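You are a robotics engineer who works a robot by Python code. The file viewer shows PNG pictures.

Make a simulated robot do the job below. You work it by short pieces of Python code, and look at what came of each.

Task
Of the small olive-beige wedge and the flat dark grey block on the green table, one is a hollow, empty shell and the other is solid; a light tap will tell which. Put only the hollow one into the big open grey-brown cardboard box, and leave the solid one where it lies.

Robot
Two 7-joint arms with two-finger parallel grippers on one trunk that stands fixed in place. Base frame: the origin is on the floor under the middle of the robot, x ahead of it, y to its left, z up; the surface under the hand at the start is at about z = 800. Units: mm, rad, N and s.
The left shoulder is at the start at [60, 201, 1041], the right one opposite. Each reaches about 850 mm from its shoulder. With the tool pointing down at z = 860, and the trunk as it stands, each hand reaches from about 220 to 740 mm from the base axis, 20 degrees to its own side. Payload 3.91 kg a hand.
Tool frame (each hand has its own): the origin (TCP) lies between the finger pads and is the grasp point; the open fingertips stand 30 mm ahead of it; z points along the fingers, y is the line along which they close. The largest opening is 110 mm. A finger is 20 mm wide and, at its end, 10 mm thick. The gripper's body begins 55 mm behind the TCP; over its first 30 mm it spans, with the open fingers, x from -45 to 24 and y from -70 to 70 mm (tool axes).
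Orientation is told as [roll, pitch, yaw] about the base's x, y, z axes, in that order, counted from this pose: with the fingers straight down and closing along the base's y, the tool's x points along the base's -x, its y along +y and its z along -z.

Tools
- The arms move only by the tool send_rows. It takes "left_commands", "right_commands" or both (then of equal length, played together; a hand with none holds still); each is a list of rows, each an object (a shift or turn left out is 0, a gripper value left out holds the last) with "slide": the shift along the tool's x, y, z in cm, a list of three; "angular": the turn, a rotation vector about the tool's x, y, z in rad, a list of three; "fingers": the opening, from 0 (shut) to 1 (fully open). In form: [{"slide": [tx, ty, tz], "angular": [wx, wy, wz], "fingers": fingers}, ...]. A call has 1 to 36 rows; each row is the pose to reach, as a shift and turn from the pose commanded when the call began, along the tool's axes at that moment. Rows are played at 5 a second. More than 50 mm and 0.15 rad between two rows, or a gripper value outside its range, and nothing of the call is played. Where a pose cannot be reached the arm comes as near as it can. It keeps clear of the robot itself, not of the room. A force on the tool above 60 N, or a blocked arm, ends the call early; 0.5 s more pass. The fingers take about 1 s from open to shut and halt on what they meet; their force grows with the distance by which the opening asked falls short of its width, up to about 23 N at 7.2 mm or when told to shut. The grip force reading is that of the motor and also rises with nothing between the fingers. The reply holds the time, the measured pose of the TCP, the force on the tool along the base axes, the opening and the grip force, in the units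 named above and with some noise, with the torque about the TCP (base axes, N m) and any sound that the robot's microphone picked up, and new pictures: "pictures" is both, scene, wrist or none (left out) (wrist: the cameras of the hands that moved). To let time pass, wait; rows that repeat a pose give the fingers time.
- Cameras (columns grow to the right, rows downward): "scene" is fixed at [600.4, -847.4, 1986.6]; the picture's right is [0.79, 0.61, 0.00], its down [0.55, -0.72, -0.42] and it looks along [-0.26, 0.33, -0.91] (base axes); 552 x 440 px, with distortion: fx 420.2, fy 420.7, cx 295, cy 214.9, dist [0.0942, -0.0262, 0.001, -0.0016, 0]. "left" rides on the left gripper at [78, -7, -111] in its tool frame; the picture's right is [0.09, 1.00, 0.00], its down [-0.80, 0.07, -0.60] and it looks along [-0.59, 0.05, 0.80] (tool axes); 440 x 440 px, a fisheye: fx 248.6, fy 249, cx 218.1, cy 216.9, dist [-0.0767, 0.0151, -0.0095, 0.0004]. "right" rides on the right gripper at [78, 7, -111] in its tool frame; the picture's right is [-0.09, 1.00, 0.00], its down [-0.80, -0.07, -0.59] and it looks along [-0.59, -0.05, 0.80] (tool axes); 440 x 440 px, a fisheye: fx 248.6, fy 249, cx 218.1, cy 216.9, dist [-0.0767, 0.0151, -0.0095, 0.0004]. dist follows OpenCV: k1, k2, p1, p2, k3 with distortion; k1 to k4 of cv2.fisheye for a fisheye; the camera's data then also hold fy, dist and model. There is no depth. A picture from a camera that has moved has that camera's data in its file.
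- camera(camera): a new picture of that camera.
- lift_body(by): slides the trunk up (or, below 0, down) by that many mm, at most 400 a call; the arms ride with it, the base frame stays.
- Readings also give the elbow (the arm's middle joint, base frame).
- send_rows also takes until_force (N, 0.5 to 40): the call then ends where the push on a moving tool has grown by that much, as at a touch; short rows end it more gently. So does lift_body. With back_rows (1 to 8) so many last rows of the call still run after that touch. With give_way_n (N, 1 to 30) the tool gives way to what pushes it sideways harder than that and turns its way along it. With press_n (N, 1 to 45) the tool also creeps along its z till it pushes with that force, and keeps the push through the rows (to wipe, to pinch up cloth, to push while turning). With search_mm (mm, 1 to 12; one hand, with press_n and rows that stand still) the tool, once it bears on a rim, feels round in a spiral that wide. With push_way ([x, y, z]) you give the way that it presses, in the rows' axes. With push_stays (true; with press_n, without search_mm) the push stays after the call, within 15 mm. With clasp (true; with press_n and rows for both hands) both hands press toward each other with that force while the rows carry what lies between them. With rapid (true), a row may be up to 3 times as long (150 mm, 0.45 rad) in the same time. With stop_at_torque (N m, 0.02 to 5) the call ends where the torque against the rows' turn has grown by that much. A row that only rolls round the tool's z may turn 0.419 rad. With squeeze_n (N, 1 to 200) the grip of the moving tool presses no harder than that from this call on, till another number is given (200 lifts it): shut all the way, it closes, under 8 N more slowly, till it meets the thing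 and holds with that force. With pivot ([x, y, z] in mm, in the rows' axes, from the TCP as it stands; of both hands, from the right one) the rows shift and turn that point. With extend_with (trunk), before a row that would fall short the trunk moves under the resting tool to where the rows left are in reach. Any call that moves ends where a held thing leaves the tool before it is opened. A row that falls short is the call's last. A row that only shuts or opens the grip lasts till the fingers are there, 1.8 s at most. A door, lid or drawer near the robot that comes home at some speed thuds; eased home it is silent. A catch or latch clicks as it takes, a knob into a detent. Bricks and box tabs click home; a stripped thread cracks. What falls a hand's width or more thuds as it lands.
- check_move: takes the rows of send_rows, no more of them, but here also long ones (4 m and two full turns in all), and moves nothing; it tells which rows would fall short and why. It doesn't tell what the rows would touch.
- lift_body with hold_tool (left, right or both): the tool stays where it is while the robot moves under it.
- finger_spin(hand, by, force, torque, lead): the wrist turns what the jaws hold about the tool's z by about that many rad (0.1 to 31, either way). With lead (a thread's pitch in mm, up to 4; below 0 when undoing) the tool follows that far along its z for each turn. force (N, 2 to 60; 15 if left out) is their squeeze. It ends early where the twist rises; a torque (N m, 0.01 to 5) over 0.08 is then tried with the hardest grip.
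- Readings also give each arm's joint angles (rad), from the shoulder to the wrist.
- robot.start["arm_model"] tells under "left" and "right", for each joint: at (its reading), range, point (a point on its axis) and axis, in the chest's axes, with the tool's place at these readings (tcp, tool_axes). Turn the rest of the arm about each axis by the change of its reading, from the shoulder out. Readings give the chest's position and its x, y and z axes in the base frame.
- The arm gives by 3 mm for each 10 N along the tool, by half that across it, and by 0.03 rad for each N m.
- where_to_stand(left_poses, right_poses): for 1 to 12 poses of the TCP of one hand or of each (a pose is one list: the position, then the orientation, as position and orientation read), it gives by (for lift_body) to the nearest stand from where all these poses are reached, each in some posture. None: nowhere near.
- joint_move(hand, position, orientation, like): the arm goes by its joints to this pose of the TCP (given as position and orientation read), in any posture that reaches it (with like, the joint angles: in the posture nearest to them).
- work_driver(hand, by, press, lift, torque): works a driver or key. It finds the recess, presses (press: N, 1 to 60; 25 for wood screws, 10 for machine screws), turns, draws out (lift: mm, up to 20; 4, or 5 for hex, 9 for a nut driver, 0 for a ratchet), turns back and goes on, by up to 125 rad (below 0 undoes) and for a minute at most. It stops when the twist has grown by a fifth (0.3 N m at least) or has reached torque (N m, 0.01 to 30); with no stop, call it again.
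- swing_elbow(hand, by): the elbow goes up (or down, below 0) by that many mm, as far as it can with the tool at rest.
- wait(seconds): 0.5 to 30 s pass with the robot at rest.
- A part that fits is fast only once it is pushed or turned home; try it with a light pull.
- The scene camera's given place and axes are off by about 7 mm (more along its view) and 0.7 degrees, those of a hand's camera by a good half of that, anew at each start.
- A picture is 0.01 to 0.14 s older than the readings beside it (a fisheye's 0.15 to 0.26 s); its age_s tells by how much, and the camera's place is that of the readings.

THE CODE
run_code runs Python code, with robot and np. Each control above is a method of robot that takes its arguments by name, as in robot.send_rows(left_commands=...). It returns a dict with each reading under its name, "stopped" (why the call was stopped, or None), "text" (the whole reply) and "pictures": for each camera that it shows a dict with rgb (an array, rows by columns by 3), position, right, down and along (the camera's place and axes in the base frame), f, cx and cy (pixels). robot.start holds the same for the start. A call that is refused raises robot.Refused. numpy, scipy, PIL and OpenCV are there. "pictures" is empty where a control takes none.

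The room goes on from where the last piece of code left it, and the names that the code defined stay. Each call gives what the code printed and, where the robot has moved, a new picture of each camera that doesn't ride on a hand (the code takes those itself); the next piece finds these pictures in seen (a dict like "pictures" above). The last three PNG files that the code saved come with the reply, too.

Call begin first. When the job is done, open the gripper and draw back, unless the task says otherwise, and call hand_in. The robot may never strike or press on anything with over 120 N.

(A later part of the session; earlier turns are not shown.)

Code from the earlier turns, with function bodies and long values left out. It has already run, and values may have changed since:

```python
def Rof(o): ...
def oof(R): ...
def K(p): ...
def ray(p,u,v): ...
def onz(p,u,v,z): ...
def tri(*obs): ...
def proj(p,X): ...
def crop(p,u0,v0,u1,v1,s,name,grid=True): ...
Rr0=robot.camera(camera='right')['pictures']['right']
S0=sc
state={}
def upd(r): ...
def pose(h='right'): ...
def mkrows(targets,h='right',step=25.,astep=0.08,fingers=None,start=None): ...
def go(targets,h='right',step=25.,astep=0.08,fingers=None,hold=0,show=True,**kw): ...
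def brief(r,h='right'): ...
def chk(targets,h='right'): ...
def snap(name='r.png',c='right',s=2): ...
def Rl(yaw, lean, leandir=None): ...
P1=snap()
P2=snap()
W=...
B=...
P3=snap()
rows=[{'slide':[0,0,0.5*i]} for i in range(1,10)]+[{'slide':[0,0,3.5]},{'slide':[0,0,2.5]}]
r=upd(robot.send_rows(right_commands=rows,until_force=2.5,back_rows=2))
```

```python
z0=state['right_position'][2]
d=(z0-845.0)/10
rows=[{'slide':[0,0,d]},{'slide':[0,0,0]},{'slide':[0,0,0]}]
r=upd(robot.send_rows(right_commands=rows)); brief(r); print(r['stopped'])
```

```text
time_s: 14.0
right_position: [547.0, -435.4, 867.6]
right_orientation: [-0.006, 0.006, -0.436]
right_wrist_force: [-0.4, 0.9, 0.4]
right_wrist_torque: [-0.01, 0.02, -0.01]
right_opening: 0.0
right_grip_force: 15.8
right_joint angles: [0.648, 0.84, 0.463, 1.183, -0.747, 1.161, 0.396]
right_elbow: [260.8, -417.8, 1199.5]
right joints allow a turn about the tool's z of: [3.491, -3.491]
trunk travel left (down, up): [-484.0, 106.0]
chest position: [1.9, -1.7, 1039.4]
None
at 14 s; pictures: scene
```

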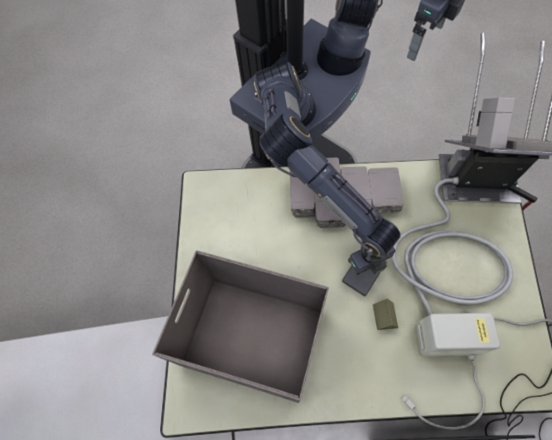

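```python
rows=[{'slide':[0,0,1.2]}]+[{'slide':[0,0,1.2+0.15*i]} for i in range(1,14)]
r=upd(robot.send_rows(right_commands=rows,until_force=2.5)); brief(r); print(r['stopped'])
r=upd(robot.wait(seconds=0.5)); brief(r)
P4=snap()
r=go([(pose()[0]+[0,0,25],None)],hold=1)
```

```text
time_s: 16.6
right_position: [547.6, -434.9, 848.6]
right_orientation: [-0.006, 0.006, -0.436]
right_wrist_force: [0.7, -0.8, 1.9]
right_wrist_torque: [0.01, 0.0, 0.0]
right_opening: 0.0
right_grip_force: 16.2
right_joint angles: [0.649, 0.873, 0.445, 1.183, -0.756, 1.124, 0.4]
right_elbow: [268.5, -422.4, 1191.1]
right joints allow a turn about the tool's z of: [3.491, -3.491]
trunk travel left (down, up): [-484.0, 106.0]
chest position: [1.8, -1.6, 1039.4]
stopped in row 9 (right hand): the force on the tool changed by as much as was asked; the commanded pose now lies on the row's line, as far along as the tool got
stopped in row 9 (right hand): the force on the tool changed by as much as was asked; the commanded pose now lies on the row's line, as far along as the tool got
time_s: 17.1
right_position: [546.7, -436.0, 848.6]
right_orientation: [-0.006, 0.004, -0.436]
right_wrist_force: [0.6, 0.2, 0.1]
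right_mean force: [0.52, -0.13, 0.75]
right_wrist_torque: [0.02, 0.01, -0.03]
right_opening: 0.0
right_grip_force: 15.3
right_joint angles: [0.649, 0.869, 0.445, 1.19, -0.756, 1.122, 0.401]
right_elbow: [268.5, -422.4, 1191.1]
trunk travel left (down, up): [-484.0, 106.0]
chest position: [1.9, -1.6, 1039.4]
time_s: 17.9
right_position: [547.9, -437.7, 871.4]
right_orientation: [-0.006, 0.006, -0.436]
right_wrist_force: [-0.4, 0.8, 0.3]
right_wrist_torque: [0.02, -0.04, -0.01]
right_opening: 0.0
right_grip_force: 16.2
right_joint angles: [0.641, 0.831, 0.452, 1.176, -0.733, 1.169, 0.386]
right_elbow: [259.5, -418.3, 1203.4]
right joints allow a turn about the tool's z of: [3.491, -3.491]
trunk travel left (down, up): [-484.0, 106.0]
chest position: [1.9, -1.7, 1039.4]
at 18 s; pictures: scene, r.png
```

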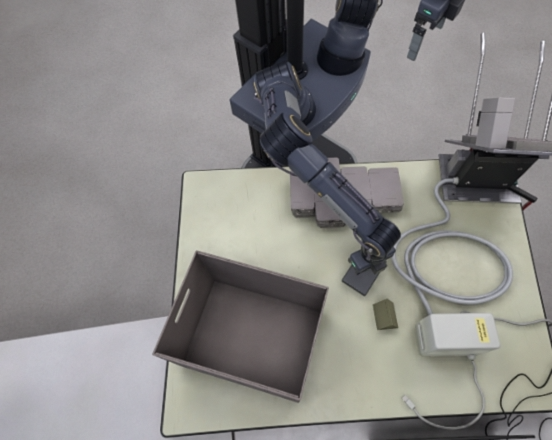

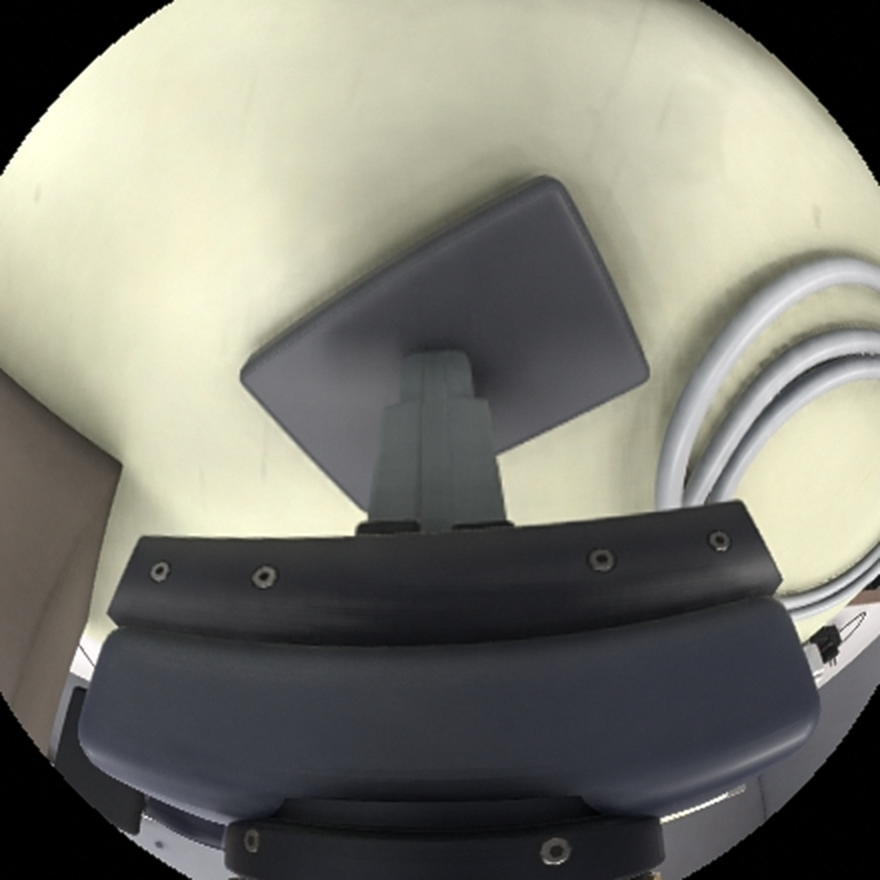

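```python
z0=np.mean([upd(robot.wait(seconds=0.5))['right_position'][2] for i in range(2)]); print(z0)
d=(z0-844.6)/10
rows=[{'slide':[0,0,d]},{'slide':[0,0,d]},{'slide':[0,0,0]},{'slide':[0,0,0]}]
r=upd(robot.send_rows(right_commands=rows)); brief(r); print(r['stopped'])
```

```text
871.3499999999999
time_s: 19.8
right_position: [545.3, -434.4, 872.7]
right_orientation: [-0.007, 0.005, -0.436]
right_wrist_force: [-0.4, -0.2, -0.3]
right_wrist_torque: [0.01, -0.01, 0.01]
right_opening: 0.0
right_grip_force: 16.2
right_joint angles: [0.634, 0.824, 0.44, 1.19, -0.724, 1.159, 0.389]
right_elbow: [259.5, -418.4, 1207.3]
right joints allow a turn about the tool's z of: [3.491, -3.491]
trunk travel left (down, up): [-484.0, 106.0]
chest position: [1.6, -1.4, 1039.4]
None
at 20 s; pictures: scene
```

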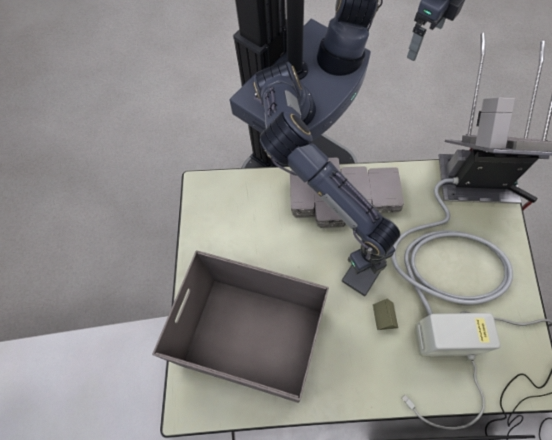

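```python
print(r['text'])
go([(np.array([547,-436,890.]),None)],hold=2,show=False)
z0=np.mean([upd(robot.wait(seconds=0.5))['right_position'][2] for i in range(2)]); print(z0)
d=(z0-842.6)/10
rows=[{'slide':[0,0,d]},{'slide':[0,0,d]},{'slide':[0,0,d/2]},{'slide':[0,0,d/2]}]
r=upd(robot.send_rows(right_commands=rows)); print(r['text']); print(r['stopped'])
```

```text
time_s: 19.8
left_position: [375.9, -36.7, 1276.3]
left_orientation: [0.002, 0.001, -0.001]
left_wrist_force: [1.0, 0.2, -0.5]
left_wrist_torque: [-0.01, 0.02, 0.01]
left_opening: 110.0
left_grip_force: 0.1
left_joint angles: [-0.958, 0.564, -0.178, 0.859, -0.161, 1.976, 0.75]
left_elbow: [165.0, 162.6, 1360.0]
right_position: [545.3, -434.4, 872.7]
right_orientation: [-0.007, 0.005, -0.436]
right_wrist_force: [-0.4, -0.2, -0.3]
right_wrist_torque: [0.01, -0.01, 0.01]
right_opening: 0.0
right_grip_force: 16.2
right_joint angles: [0.634, 0.824, 0.44, 1.19, -0.724, 1.159, 0.389]
right_elbow: [259.5, -418.4, 1207.3]
right joints allow a turn about the tool's z of: [3.491, -3.491]
trunk travel left (down, up): [-484.0, 106.0]
chest position: [1.6, -1.4, 1039.4]
chest axes: [[1.0, 0.0, -0.0017], [0.0, 1.0, 0.0011], [0.0017, -0.0011, 1.0]]
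889.3
time_s: 22.5
left_position: [376.2, -36.8, 1276.2]
left_orientation: [0.002, 0.001, -0.001]
left_wrist_force: [0.0, -0.3, -0.2]
left_wrist_torque: [-0.04, 0.02, -0.02]
left_opening: 110.0
left_grip_force: 0.1
left_joint angles: [-0.958, 0.564, -0.178, 0.86, -0.161, 1.974, 0.75]
left_elbow: [165.0, 162.6, 1360.0]
right_position: [547.0, -437.9, 865.3]
right_orientation: [-0.005, 0.004, -0.437]
right_wrist_force: [-0.7, -0.1, 0.1]
right_wrist_torque: [0.0, -0.01, 0.0]
right_opening: 0.0
right_grip_force: 15.7
right_joint angles: [0.648, 0.845, 0.456, 1.178, -0.744, 1.157, 0.389]
right_elbow: [261.2, -421.4, 1198.2]
right joints allow a turn about the tool's z of: [3.491, -3.491]
trunk travel left (down, up): [-484.0, 106.0]
chest position: [1.7, -1.5, 1039.9]
chest axes: [[1.0, 0.0, -0.0018], [0.0, 1.0, 0.0011], [0.0018, -0.0011, 1.0]]
None
at 23 s; pictures: scene
```

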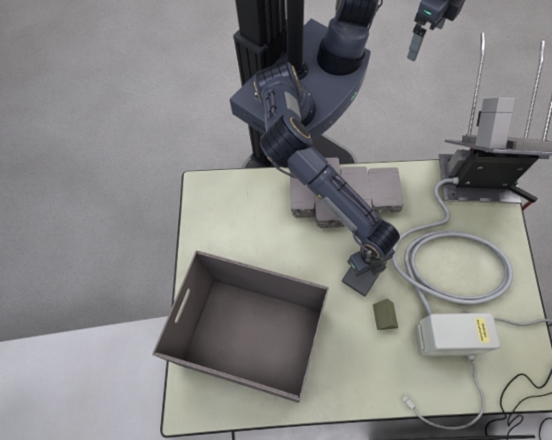

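```python
go([(np.array([547,-436,885.]),None)],hold=2,show=False)
z0=np.mean([upd(robot.wait(seconds=0.5))['right_position'][2] for i in range(2)]); print(z0)
d=(z0-843.6)/10
rows=[{'slide':[0,0,d]}]
r=upd(robot.send_rows(right_commands=rows)); print(r['text']); print(r['stopped'])
r=upd(robot.send_rows(right_commands=[{'slide':[0,0,-3]}])); brief(r)
```

```text
885.6
time_s: 24.9
left_position: [375.8, -36.7, 1276.2]
left_orientation: [0.002, 0.001, -0.001]
left_wrist_force: [0.4, 0.6, 0.8]
left_wrist_torque: [0.04, 0.02, 0.02]
left_opening: 110.0
left_grip_force: 0.1
left_joint angles: [-0.958, 0.564, -0.178, 0.862, -0.161, 1.972, 0.75]
left_elbow: [164.5, 160.8, 1358.9]
right_position: [547.6, -435.6, 847.5]
right_orientation: [-0.005, 0.002, -0.437]
right_wrist_force: [-0.3, -0.4, 7.7]
right_wrist_torque: [0.05, -0.03, -0.01]
right_opening: 0.0
right_grip_force: 15.6
right_joint angles: [0.642, 0.874, 0.431, 1.178, -0.745, 1.117, 0.393]
right_elbow: [266.3, -420.8, 1191.5]
right joints allow a turn about the tool's z of: [3.491, -3.491]
trunk travel left (down, up): [-484.0, 106.0]
chest position: [1.8, -0.7, 1039.5]
chest axes: [[1.0, 0.0, -0.0014], [0.0, 1.0, 0.0009], [0.0014, -0.0009, 1.0]]
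None
time_s: 25.6
right_position: [549.7, -435.6, 875.4]
right_orientation: [-0.007, 0.005, -0.437]
right_wrist_force: [-0.5, 0.2, -0.3]
right_wrist_torque: [0.01, 0.02, 0.0]
right_opening: 0.0
right_grip_force: 15.8
right_joint angles: [0.63, 0.826, 0.438, 1.173, -0.719, 1.171, 0.38]
right_elbow: [261.2, -420.1, 1203.0]
right joints allow a turn about the tool's z of: [3.491, -3.491]
trunk travel left (down, up): [-484.0, 106.0]
chest position: [2.2, -1.0, 1039.2]
at 26 s; pictures: scene
```

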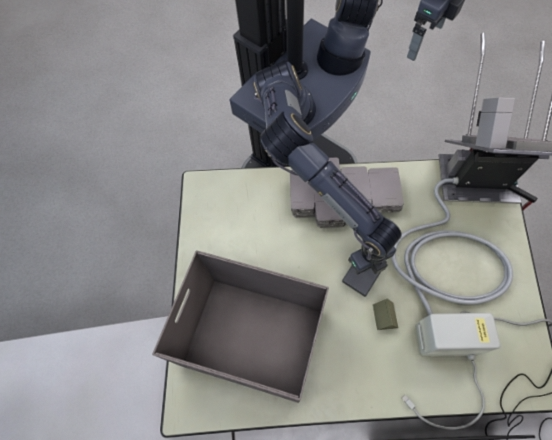

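```python
go([(np.array([547,-436,886.]),None)],hold=2,show=False)
z0=np.mean([upd(robot.wait(seconds=0.5))['right_position'][2] for i in range(2)]); print(z0,state['time_s'])
d=(z0-838)/10
rows=[{'slide':[0,0,d]},{'slide':[0,0,d]},{'slide':[0,0,0.5]}]
r=upd(robot.send_rows(right_commands=rows)); brief(r); print(r['stopped'],[k for k in r if 'sound' in k or 'hear' in k])
```

```text
886.8 27.4
time_s: 28.6
right_position: [545.3, -434.5, 878.0]
right_orientation: [-0.007, 0.005, -0.437]
right_wrist_force: [0.6, -0.3, -0.7]
right_wrist_torque: [-0.03, 0.03, 0.02]
right_opening: 0.0
right_grip_force: 16.5
right_joint angles: [0.639, 0.817, 0.45, 1.194, -0.728, 1.168, 0.391]
right_elbow: [255.7, -420.8, 1206.3]
right joints allow a turn about the tool's z of: [3.491, -3.491]
trunk travel left (down, up): [-484.0, 106.0]
chest position: [2.5, -1.1, 1040.8]
None []
at 29 s; pictures: scene
```

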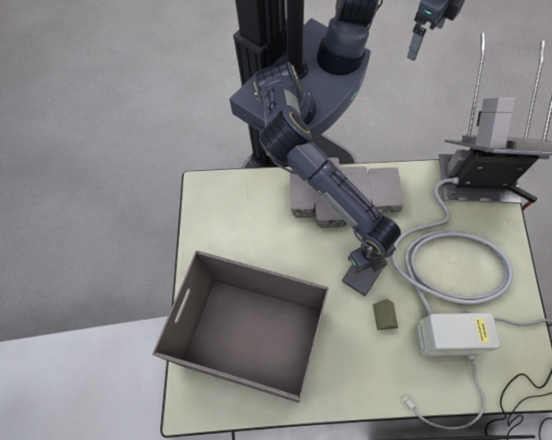

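```python
Rw=Rl(-30,8)
tipw=np.array([664,-507,858.])
tcpw=tipw-30*Rw[:,2]
print(tcpw)
r=go([([550,-438,935],None),(tcpw+[0,0,45],Rw),(tcpw+[0,0,25],Rw)],hold=2)
P5=snap()
print(proj(P5,[tipw,pose()[0]+30*pose()[1][:,2]]))
```

```text
[ 660.38417677 -504.91240349  887.70804206]
time_s: 31.3
right_position: [659.9, -508.0, 915.9]
right_orientation: [0.004, -0.143, -0.524]
right_wrist_force: [-0.3, -0.1, 0.7]
right_mean force: [0.15, 0.32, -0.47]
right_wrist_torque: [0.0, -0.01, 0.01]
right_opening: 0.0
right_grip_force: 16.3
right_joint angles: [0.449, 1.206, 0.422, 0.209, -0.74, 1.468, 0.127]
right_elbow: [343.2, -373.0, 1108.0]
right joints allow a turn about the tool's z of: [2.793, -3.142]
trunk travel left (down, up): [-484.0, 106.0]
chest position: [2.7, -1.1, 1040.4]
[[220.80637061 161.47736157]
 [217.7538452  186.21224543]]
at 31 s; pictures: scene, r.png
```

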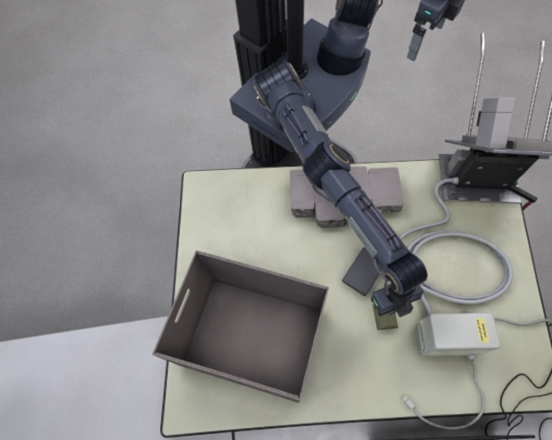

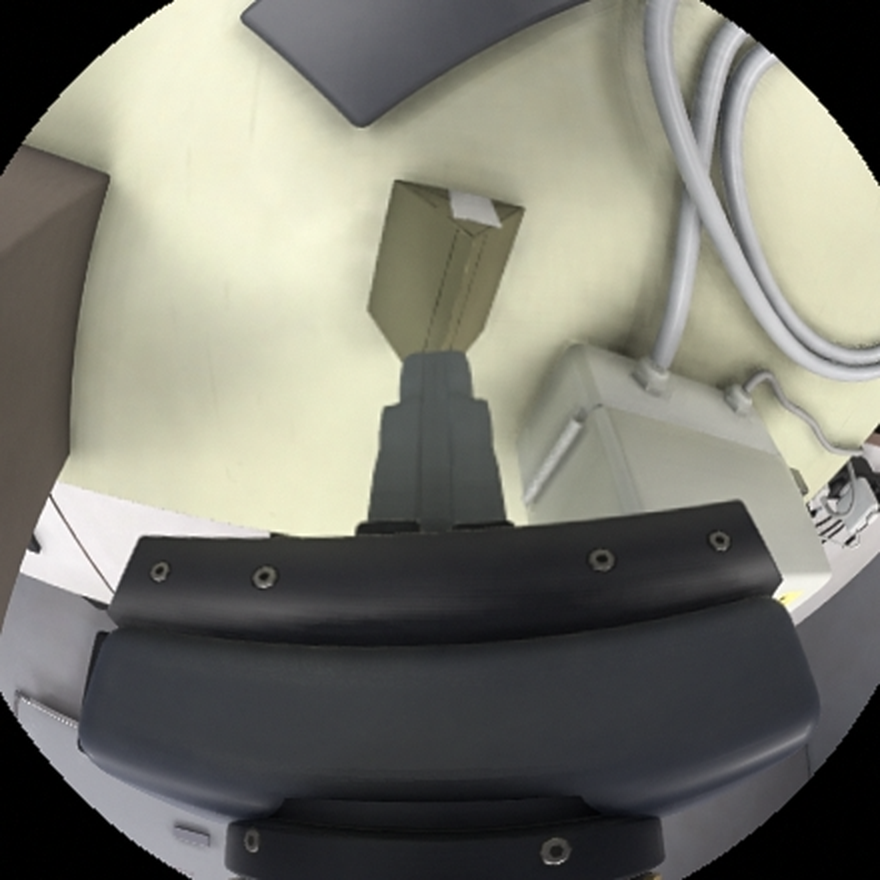

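```python
p=pose()[0]; tg=np.array([660.4,-504.5,875.])
r=go([(tg,Rw)],step=5,until_force=2.5)
r=upd(robot.wait(seconds=0.5)); brief(r)
P6=snap()
zw=pose()[0].copy()
r=go([(pose()[0]+[0,0,30],None)],hold=1)
```

```text
time_s: 33.1
right_position: [659.3, -506.5, 892.9]
right_orientation: [0.005, -0.139, -0.524]
right_wrist_force: [0.4, -0.2, 1.2]
right_wrist_torque: [0.02, -0.01, 0.02]
right_opening: 0.0
right_grip_force: 16.3
right_joint angles: [0.471, 1.206, 0.415, 0.283, -0.733, 1.407, 0.154]
right_elbow: [342.4, -374.8, 1104.6]
right joints allow a turn about the tool's z of: [2.793, -3.142]
trunk travel left (down, up): [-485.0, 105.0]
chest position: [2.7, -1.2, 1040.4]
stopped in row 7 (right hand): the force on the tool changed by as much as was asked; the commanded pose now lies on the row's line, as far along as the tool got
time_s: 33.6
right_position: [659.6, -506.4, 892.9]
right_orientation: [0.004, -0.142, -0.522]
right_wrist_force: [-0.3, -0.9, -0.4]
right_mean force: [0.13, 0.07, 0.38]
right_wrist_torque: [-0.02, -0.03, 0.0]
right_opening: 0.0
right_grip_force: 16.4
right_joint angles: [0.469, 1.21, 0.415, 0.278, -0.735, 1.41, 0.15]
right_elbow: [342.9, -376.7, 1104.9]
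trunk travel left (down, up): [-485.0, 105.0]
chest position: [2.8, -1.1, 1040.4]
time_s: 34.8
right_position: [661.5, -503.2, 922.5]
right_orientation: [0.004, -0.142, -0.522]
right_wrist_force: [0.1, -0.7, -0.5]
right_wrist_torque: [-0.01, 0.01, -0.01]
right_opening: 0.0
right_grip_force: 16.4
right_joint angles: [0.428, 1.22, 0.408, 0.155, -0.73, 1.503, 0.11]
right_elbow: [350.8, -362.2, 1105.4]
right joints allow a turn about the tool's z of: [2.793, -3.142]
trunk travel left (down, up): [-485.0, 105.0]
chest position: [2.8, -1.1, 1040.4]
at 35 s; pictures: scene, r.png
```

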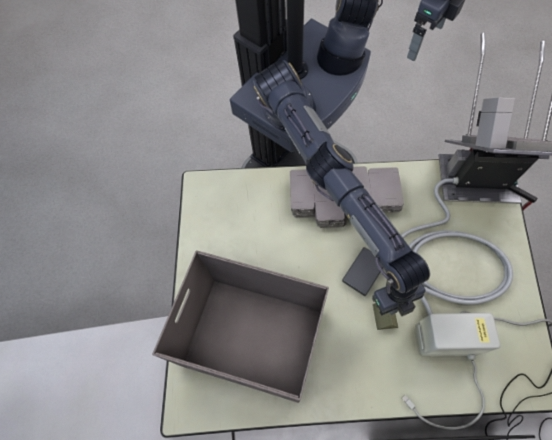

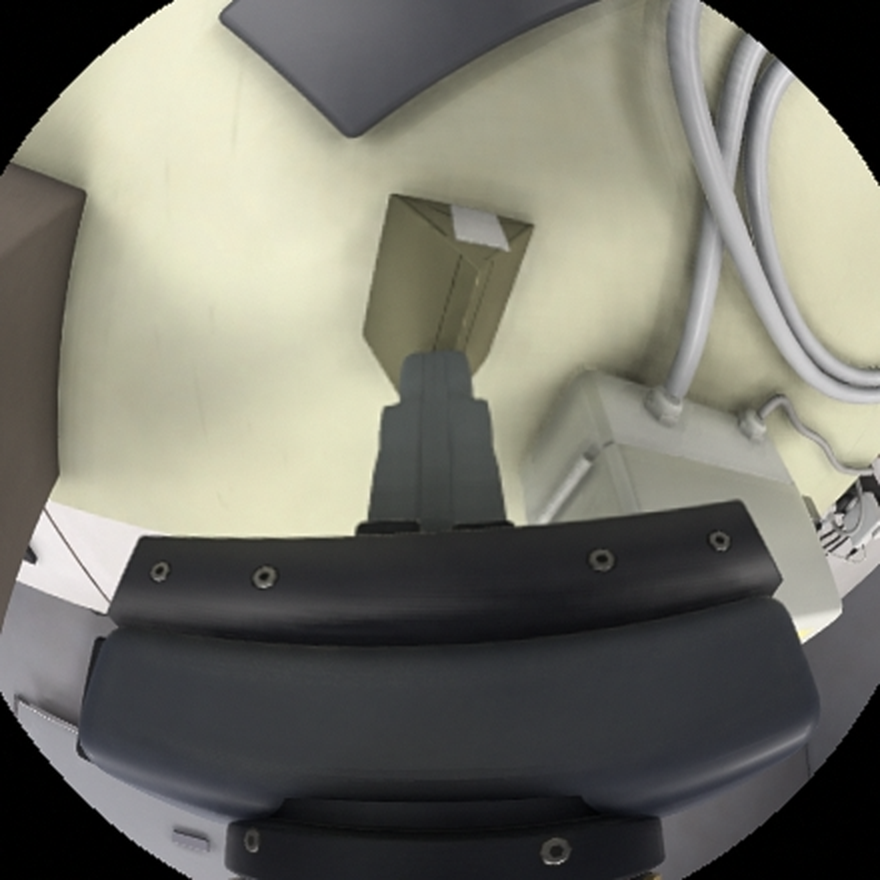

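```python
Rw=Rl(-35,14)
tipw=np.array([665.5,-505.5,864.2]); tcpw=tipw-30*Rw[:,2]; print(tcpw)
go([(tcpw+[0,0,35],Rw)],hold=3)
p,R=pose()
def vrow(dz,R): return {'slide':(R.T@np.array([0,0,dz/10])).tolist()}
z0=np.mean([upd(robot.wait(seconds=0.5))['right_position'][2] for i in range(2)]); print(z0,state['time_s'])
d=tcpw[2]-7-z0
r=upd(robot.send_rows(right_commands=[vrow(d,R),vrow(d,R),vrow(0,R),vrow(0,R)])); print(r['text'])
P7=snap()
```

```text
[ 659.55487554 -501.33717904  893.30887179]
time_s: 35.9
right_position: [660.8, -502.8, 928.5]
right_orientation: [-0.002, -0.236, -0.613]
right_wrist_force: [0.1, -0.5, -0.2]
right_mean force: [-0.07, -0.48, -0.22]
right_wrist_torque: [0.03, 0.03, -0.01]
right_opening: 0.0
right_grip_force: 15.8
right_joint angles: [0.483, 1.042, 0.384, 0.541, -0.749, 1.265, 0.349]
right_elbow: [318.4, -387.0, 1152.5]
right joints allow a turn about the tool's z of: [2.793, -3.316]
trunk travel left (down, up): [-485.0, 105.0]
chest position: [2.7, -1.1, 1040.4]
928.6 36.9
time_s: 37.9
left_position: [375.8, -36.6, 1276.4]
left_orientation: [0.002, 0.001, -0.001]
left_wrist_force: [-0.8, -0.3, -0.1]
left_wrist_torque: [-0.01, -0.01, -0.04]
left_opening: 110.0
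left_grip_force: 0.1
left_joint angles: [-0.96, 0.562, -0.178, 0.864, -0.161, 1.972, 0.752]
left_elbow: [160.1, 160.0, 1359.9]
right_position: [656.7, -502.3, 924.9]
right_orientation: [-0.002, -0.236, -0.613]
right_wrist_force: [-0.1, 0.1, 0.7]
right_wrist_torque: [-0.03, -0.02, 0.01]
right_opening: 0.0
right_grip_force: 16.1
right_joint angles: [0.487, 1.035, 0.367, 0.56, -0.731, 1.25, 0.347]
right_elbow: [315.3, -389.2, 1155.6]
right joints allow a turn about the tool's z of: [2.793, -3.316]
trunk travel left (down, up): [-485.0, 105.0]
chest position: [2.3, -0.9, 1040.3]
chest axes: [[1.0, 0.0, -0.0018], [0.0, 1.0, 0.001], [0.0018, -0.001, 1.0]]
at 38 s; pictures: scene, r.png
```

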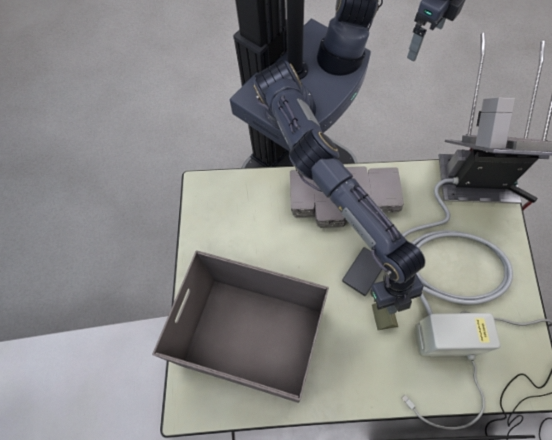

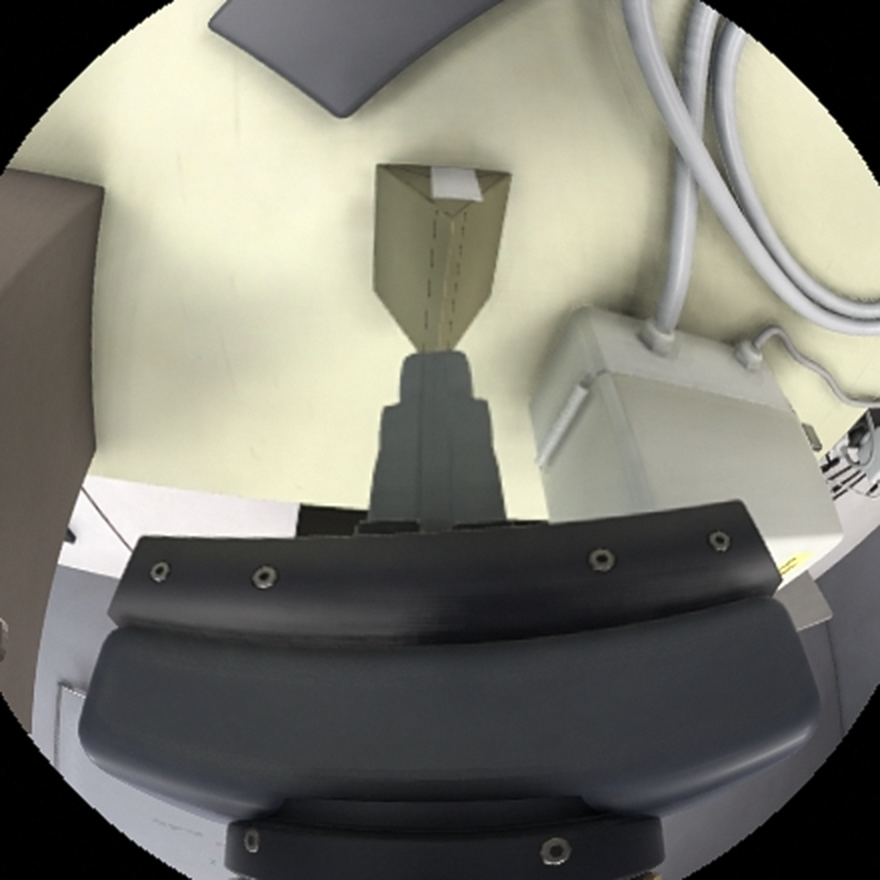

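```python
Rb=Rl(-25,0)
go([([600,-470,935],Rl(-30,6)),([547,-436,925],Rb),([547,-436,888],Rb)],hold=3)
def zmean(): return np.mean([upd(robot.wait(seconds=0.5))['right_position'][2] for i in range(2)])
z0=zmean(); print(z0,state['time_s']); R=pose()[1]
d=848-8-z0; d=max(d,-49.5)
r=upd(robot.send_rows(right_commands=[vrow(d,R)]*3)); brief(r)
r=upd(robot.send_rows(right_commands=[vrow(-d,R)])); brief(r)
print(zmean())
```

```text
time_s: 40.2
right_position: [547.4, -437.0, 890.7]
right_orientation: [0.003, -0.001, -0.439]
right_wrist_force: [-0.3, 0.3, -0.6]
right_mean force: [0.1, 0.32, -0.19]
right_wrist_torque: [0.01, -0.02, 0.0]
right_opening: 0.0
right_grip_force: 15.7
right_joint angles: [0.614, 0.794, 0.414, 1.173, -0.681, 1.178, 0.36]
right_elbow: [254.8, -413.5, 1217.0]
right joints allow a turn about the tool's z of: [3.491, -3.491]
trunk travel left (down, up): [-485.0, 105.0]
chest position: [2.4, -1.1, 1040.5]
890.8 41.2
time_s: 41.9
right_position: [548.1, -438.2, 848.5]
right_orientation: [0.001, -0.006, -0.439]
right_wrist_force: [-1.0, -0.8, 10.1]
right_mean force: [-0.87, -0.38, 7.91]
right_wrist_torque: [0.0, 0.11, -0.01]
right_opening: 0.0
right_grip_force: 16.0
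right_joint angles: [0.637, 0.866, 0.407, 1.187, -0.723, 1.098, 0.38]
right_elbow: [266.1, -419.9, 1193.9]
right joints allow a turn about the tool's z of: [3.491, -3.491]
trunk travel left (down, up): [-485.0, 105.0]
chest position: [2.0, -1.5, 1040.3]
time_s: 42.7
right_position: [545.5, -437.0, 889.5]
right_orientation: [0.002, -0.002, -0.436]
right_wrist_force: [0.5, 0.1, -1.1]
right_wrist_torque: [-0.01, -0.05, -0.02]
right_opening: 0.0
right_grip_force: 16.4
right_joint angles: [0.62, 0.792, 0.419, 1.182, -0.684, 1.175, 0.363]
right_elbow: [256.3, -413.1, 1218.3]
right joints allow a turn about the tool's z of: [3.491, -3.491]
trunk travel left (down, up): [-485.0, 105.0]
chest position: [1.7, -0.7, 1041.0]
890.75
at 44 s; pictures: scene
```

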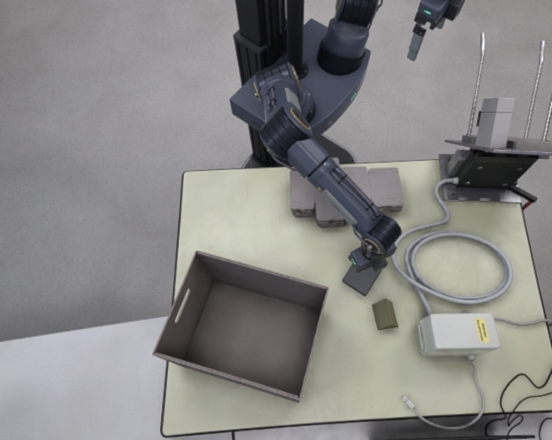

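```python
for P,pts in ((P1,[(246,79.5),(272,130),(191,168),(162,122)]),(P2,[(247,12.5),(289,75),(184,134),(140,77)]),(P3,[(268,82),(314,172),(130,171)]),(P4,[(276,86),(326,188),(119,187)]),(P5,[(180,65),(119,9)])):
    print([onz(P,*uv,815).round(1)[:2] for uv in pts])
for P,pts in ((P5,[(197.5,89.5),(262.5,103),(184,155)]),(P6,[(195,96.5),(267,112),(181.5,166)]),(P7,[(188.5,82),(256,86.5),(186.5,145),(246,148)])):
    print([onz(P,*uv,802).round(1)[:2] for uv in pts])
print(onz(P5,236.5,119,862),onz(P6,240,133,862),onz(P7,226,108.5,862))
print('cable',[onz(P3,*uv,810).round()[:2] for uv in [(322,200),(319,220),(322,250),(330,170)]])
r=go([([612,-436,890],Rl(2,0))],hold=2)
P8=snap()
```

```text
[array([ 507.2, -375. ]), array([ 584.5, -370.4]), array([ 590.8, -494.5]), array([ 512.4, -497.2])]
[array([ 505. , -375.1]), array([ 584.5, -371.8]), array([ 590.1, -497. ]), array([ 511.1, -500.4])]
[array([ 506.7, -375.2]), array([ 587.7, -371.8]), array([ 513.8, -500. ])]
[array([ 505.3, -375.7]), array([ 585.9, -371.5]), array([ 512.1, -499.6])]
[array([ 590.5, -493.7]), array([ 511.8, -497.2])]
[array([ 619.1, -498.6]), array([ 662. , -458.7]), array([ 665.6, -550.4])]
[array([ 619.1, -498.8]), array([ 662.6, -458.9]), array([ 664.6, -549.1])]
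[array([ 616.5, -501.5]), array([ 658.5, -458.3]), array([ 666.4, -551.4]), array([ 709.4, -507.3])]
[ 640.17429277 -478.2735436   862.        ] [ 640.57074629 -477.70774564  862.        ] [ 636.59608934 -479.05149783  862.        ]
cable [array([ 621., -373.]), array([ 642., -382.]), array([ 684., -389.]), array([ 596., -357.])]
time_s: 45.3
right_position: [613.5, -435.6, 890.1]
right_orientation: [-0.003, 0.004, 0.039]
right_wrist_force: [-0.5, -0.5, 0.8]
right_mean force: [0.57, -0.31, 0.24]
right_wrist_torque: [0.0, 0.0, 0.0]
right_opening: 0.0
right_grip_force: 16.2
right_joint angles: [0.515, 1.009, 0.464, 0.78, -0.749, 1.361, -0.162]
right_elbow: [310.9, -392.7, 1161.1]
right joints allow a turn about the tool's z of: [3.316, -2.967]
trunk travel left (down, up): [-485.0, 105.0]
chest position: [1.8, -0.6, 1041.1]
at 45 s; pictures: scene, r.png
```

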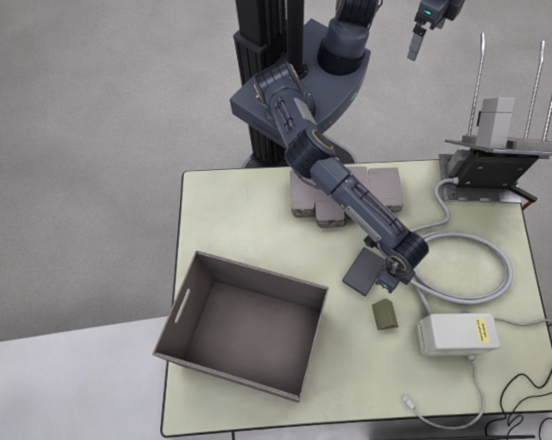

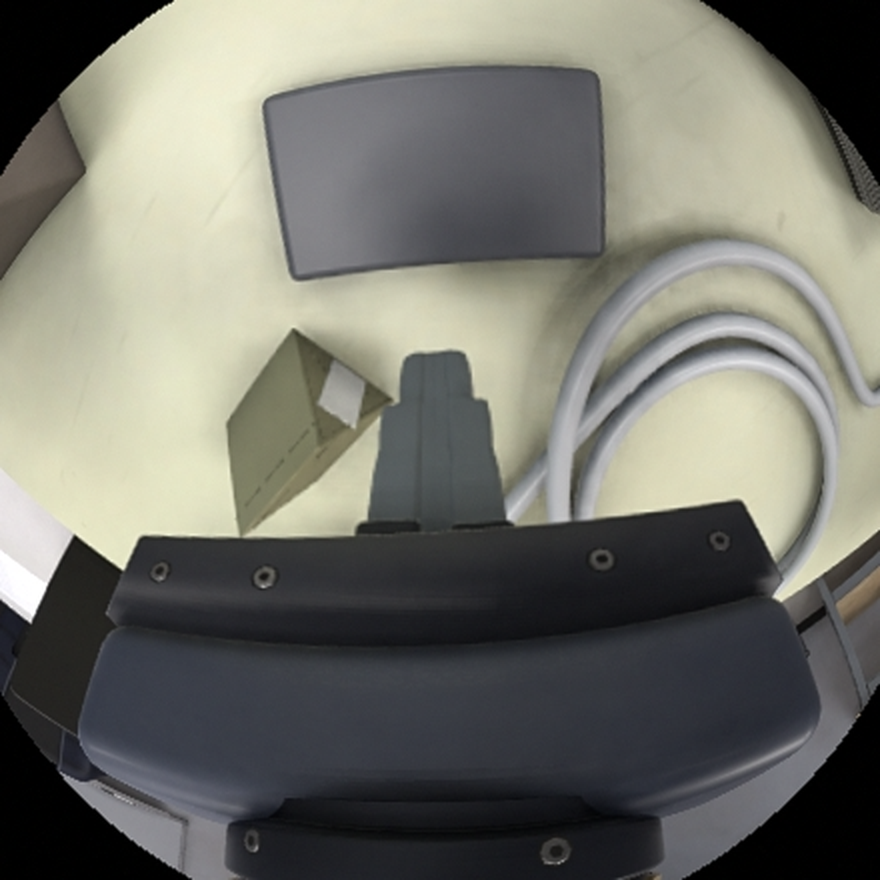

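```python
Rb=Rl(2.5,0)
go([([610,-435,850],Rb)],hold=1,show=False)
r=go([([610,-435,824],Rb)],step=2,until_force=2.0)
zt=zmean(); print('table tcp z',zt)
r=go([(pose()[0]+[0,0,5.5],Rb)],hold=2)
def fmean(s=3):
    r=upd(robot.wait(seconds=s)); return np.array(r['right_mean force']),np.array(r['right_position'])
for i in range(3): print(fmean())
P9=snap()
```

```text
time_s: 49.2
right_position: [608.6, -435.4, 830.0]
right_orientation: [0.002, 0.0, 0.042]
right_wrist_force: [-0.6, 0.8, 0.8]
right_wrist_torque: [-0.02, 0.06, 0.0]
right_opening: 0.0
right_grip_force: 16.1
right_joint angles: [0.567, 1.089, 0.482, 0.829, -0.799, 1.246, -0.141]
right_elbow: [312.5, -406.3, 1137.3]
right joints allow a turn about the tool's z of: [3.316, -2.967]
trunk travel left (down, up): [-488.0, 102.0]
chest position: [2.6, -0.8, 1044.1]
stopped in row 13 (right hand): the force on the tool changed by as much as was asked; the commanded pose now lies on the row's line, as far along as the tool got
table tcp z 830.0
time_s: 50.9
right_position: [609.9, -434.1, 835.9]
right_orientation: [0.002, -0.002, 0.042]
right_wrist_force: [-0.3, 0.5, -0.1]
right_mean force: [0.32, 0.16, 0.02]
right_wrist_torque: [-0.02, -0.03, 0.0]
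right_opening: 0.0
right_grip_force: 15.9
right_joint angles: [0.564, 1.079, 0.483, 0.831, -0.796, 1.253, -0.141]
right_elbow: [312.8, -405.3, 1136.9]
right joints allow a turn about the tool's z of: [3.316, -2.967]
trunk travel left (down, up): [-488.0, 102.0]
chest position: [2.8, -0.9, 1044.1]
(array([-0.05,  0.  ,  0.  ]), array([ 609.8, -434.2,  835.9]))
(array([ 0.03, -0.08, -0.16]), array([ 609.8, -434.2,  835.9]))
(array([-0.11,  0.09,  0.03]), array([ 609.8, -434.2,  835.9]))
at 60 s; pictures: scene, r.png
```

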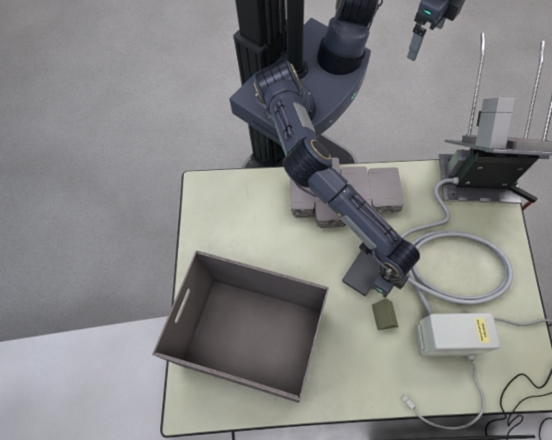

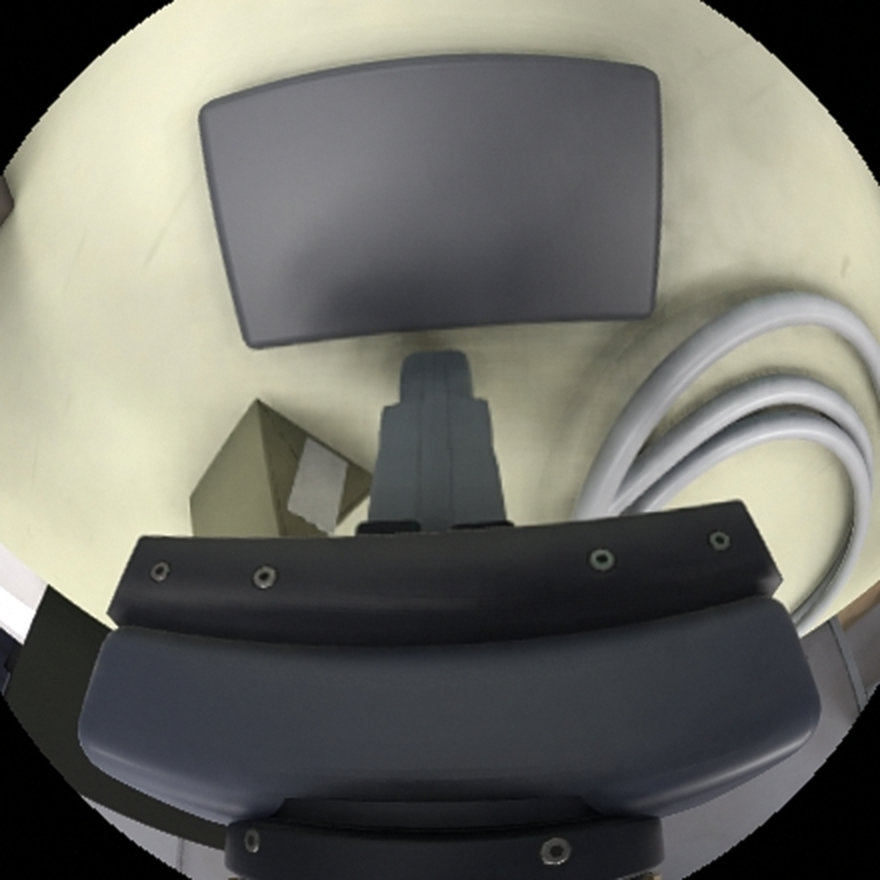

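```python
rows=[{'slide':[0.3*i,0,0]} for i in range(1,8)]
r=upd(robot.send_rows(right_commands=rows,until_force=1.2)); brief(r)
for i in range(2): print(fmean(2))
P10=snap()
```

```text
time_s: 61.7
right_position: [588.8, -435.3, 835.1]
right_orientation: [0.002, -0.002, 0.042]
right_wrist_force: [0.6, 0.0, -0.2]
right_wrist_torque: [-0.03, -0.02, -0.01]
right_opening: 0.0
right_grip_force: 15.8
right_joint angles: [0.606, 1.016, 0.478, 0.967, -0.792, 1.194, -0.11]
right_elbow: [297.8, -416.1, 1154.7]
right joints allow a turn about the tool's z of: [3.665, -2.967]
trunk travel left (down, up): [-488.0, 102.0]
chest position: [2.7, -0.9, 1044.2]
(array([0.24, 0.21, 0.02]), array([ 588.8, -435.3,  835.1]))
(array([-0.08,  0.  , -0.1 ]), array([ 588.8, -435.3,  835.1]))
at 66 s; pictures: scene, r.png
```

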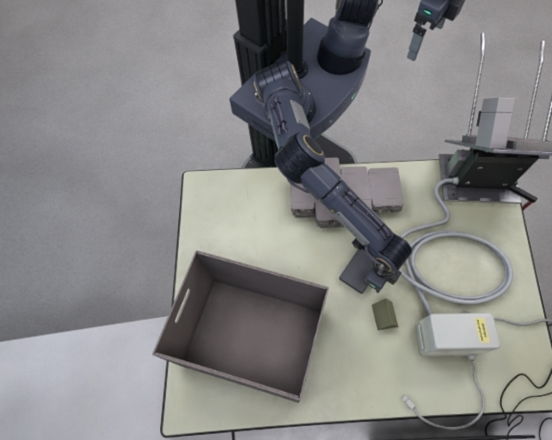

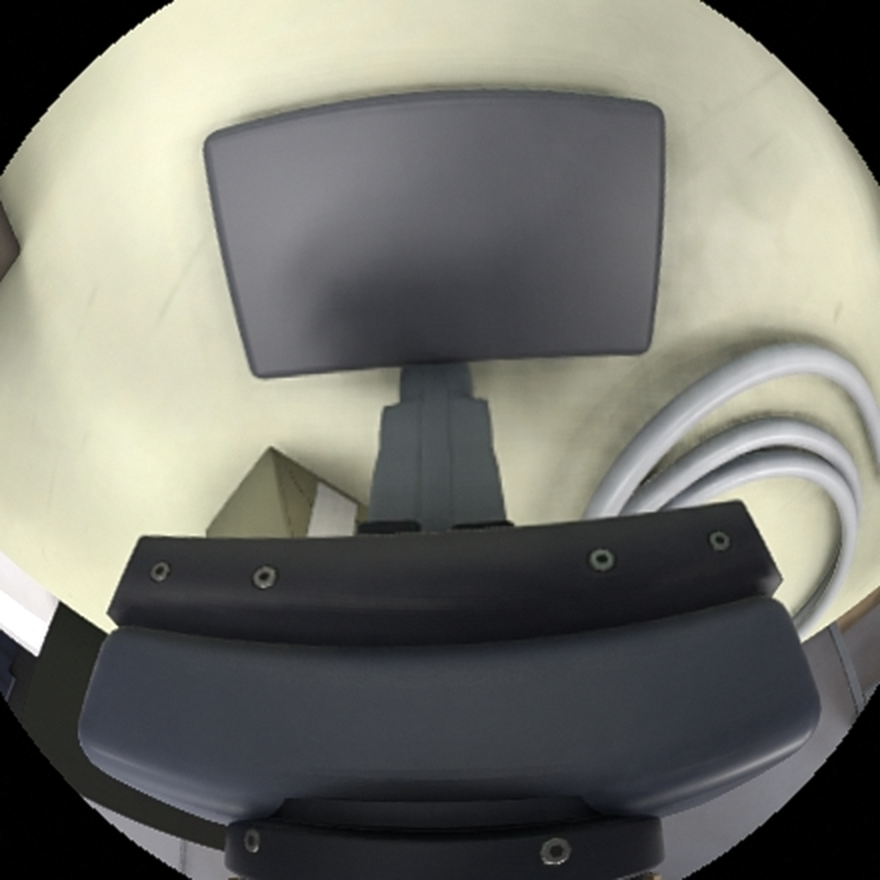

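```python
print('white top corner',tri((P5,302,202),(P7,302,185),(P6,305,222)),tri((P7,302,185),(S0,431,314)))
print('white bottom corner',tri((P5,287,171),(P7,291,153),(P6,295,184)))
print([onz(P10,*uv,815).round(1)[:2] for uv in [(101,67),(333,51),(326,177),(126,190)]])
print([onz(P9,*uv,815).round(1)[:2] for uv in [(98,53),(331,33),(328,159),(123,175)]])
r=go([([600,-435,836],Rb),([600,-437,890],Rb)],hold=0,show=False)
Rw=Rl(-44,6)
r=go([([616,-460,890],Rw)],hold=2)
P11=snap()
```

```text
white top corner (array([ 738.4, -472.4,  857.9]), [1.4, 0.8, 1.8]) (array([ 732.7, -459.4,  875.1]), [12.8, 12.8])
white bottom corner (array([ 740.6, -471.7,  806.1]), [2.1, 1.3, 1.1])
[array([ 500.3, -498.2]), array([ 496.2, -369.2]), array([ 578.5, -366.9]), array([ 582.5, -496.6])]
[array([ 512.1, -497.3]), array([ 505.8, -368.5]), array([ 586.8, -366.1]), array([ 592.5, -494. ])]
time_s: 69.8
right_position: [617.3, -459.8, 889.5]
right_orientation: [0.0, -0.099, -0.766]
right_wrist_force: [-0.6, 0.8, 0.2]
right_mean force: [-0.12, 0.42, -0.07]
right_wrist_torque: [0.02, 0.0, 0.0]
right_opening: 0.0
right_grip_force: 16.2
right_joint angles: [0.506, 0.967, 0.347, 0.831, -0.702, 1.223, 0.616]
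right_elbow: [301.6, -395.6, 1174.4]
right joints allow a turn about the tool's z of: [2.618, -3.665]
trunk travel left (down, up): [-488.0, 102.0]
chest position: [1.9, -0.9, 1043.3]
at 70 s; pictures: scene, r.png
```

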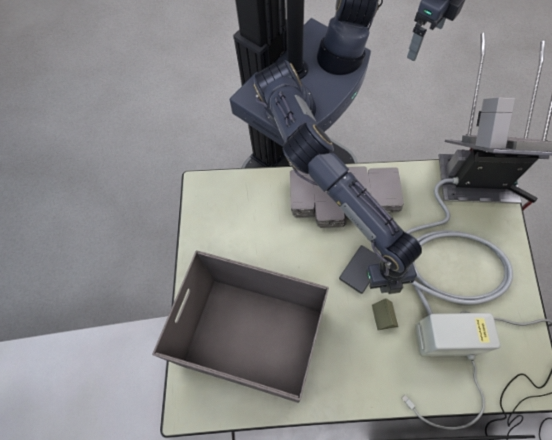

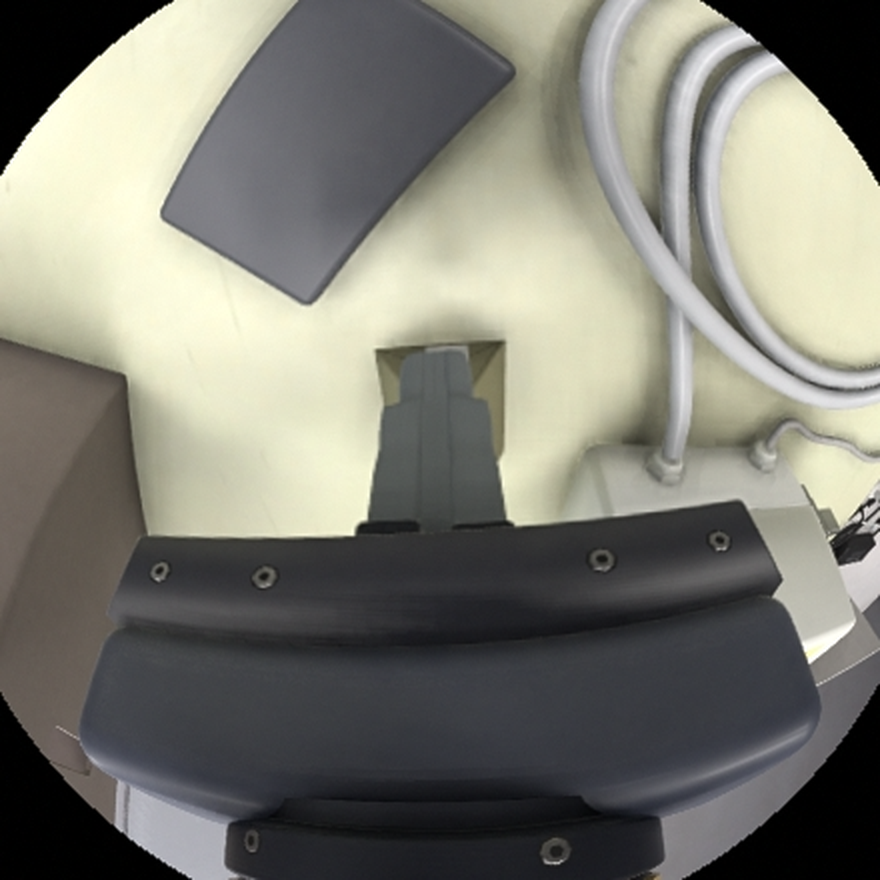

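```python
A=onz(P11,187.5,174.5,800);Bq=onz(P11,252.7,170,800); print(A,Bq)
fw=np.array([np.cos(np.radians(-44)),np.sin(np.radians(-44)),0])
r=go([([616,-460,839],Rw)],step=6,until_force=3)
p,R=pose(); tip=p+30*R[:,2]; gap=((A+Bq)/2-tip)@fw-10; print('gap',gap)
print(fmean(3))
P12=snap('a.png')
n=int(np.ceil((gap+8)/3))
rows=[{'slide':(R.T@fw*0.3*i).tolist()} for i in range(1,n+1)]
r=upd(robot.send_rows(right_commands=rows,until_force=1.2)); brief(r); print(n,'went',(pose()[0]-p)@fw)
for i in range(2): print(fmean(2))
P13=snap()
```

```text
[ 617.89449803 -504.13921839  800.        ] [ 660.03724373 -461.09577595  800.        ]
time_s: 72.2
right_position: [616.2, -462.1, 837.6]
right_orientation: [0.0, -0.098, -0.765]
right_wrist_force: [0.4, 0.6, -0.6]
right_wrist_torque: [0.01, 0.0, 0.05]
right_opening: 0.0
right_grip_force: 16.1
right_joint angles: [0.529, 1.033, 0.321, 0.859, -0.71, 1.124, 0.627]
right_elbow: [311.4, -396.0, 1152.2]
right joints allow a turn about the tool's z of: [2.793, -3.665]
trunk travel left (down, up): [-488.0, 102.0]
chest position: [2.0, -0.9, 1043.2]
gap 17.693764591627524
(array([-0.12,  0.07,  0.01]), array([ 615.9, -461.8,  840. ]))
time_s: 77.5
right_position: [635.6, -478.6, 839.6]
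right_orientation: [-0.002, -0.105, -0.771]
right_wrist_force: [0.2, -0.4, 0.8]
right_wrist_torque: [0.0, -0.01, 0.01]
right_opening: 0.0
right_grip_force: 16.0
right_joint angles: [0.511, 1.124, 0.321, 0.654, -0.698, 1.204, 0.553]
right_elbow: [325.5, -393.5, 1127.9]
right joints allow a turn about the tool's z of: [2.618, -3.665]
trunk travel left (down, up): [-488.0, 102.0]
chest position: [2.0, -0.9, 1043.2]
9 went 25.41705523914327
(array([-0.19, -0.01, -0.15]), array([ 635.7, -478.7,  839.8]))
(array([ 0.02,  0.08, -0.09]), array([ 635.7, -478.6,  839.7]))
at 82 s; pictures: scene, a.png, r.png
```

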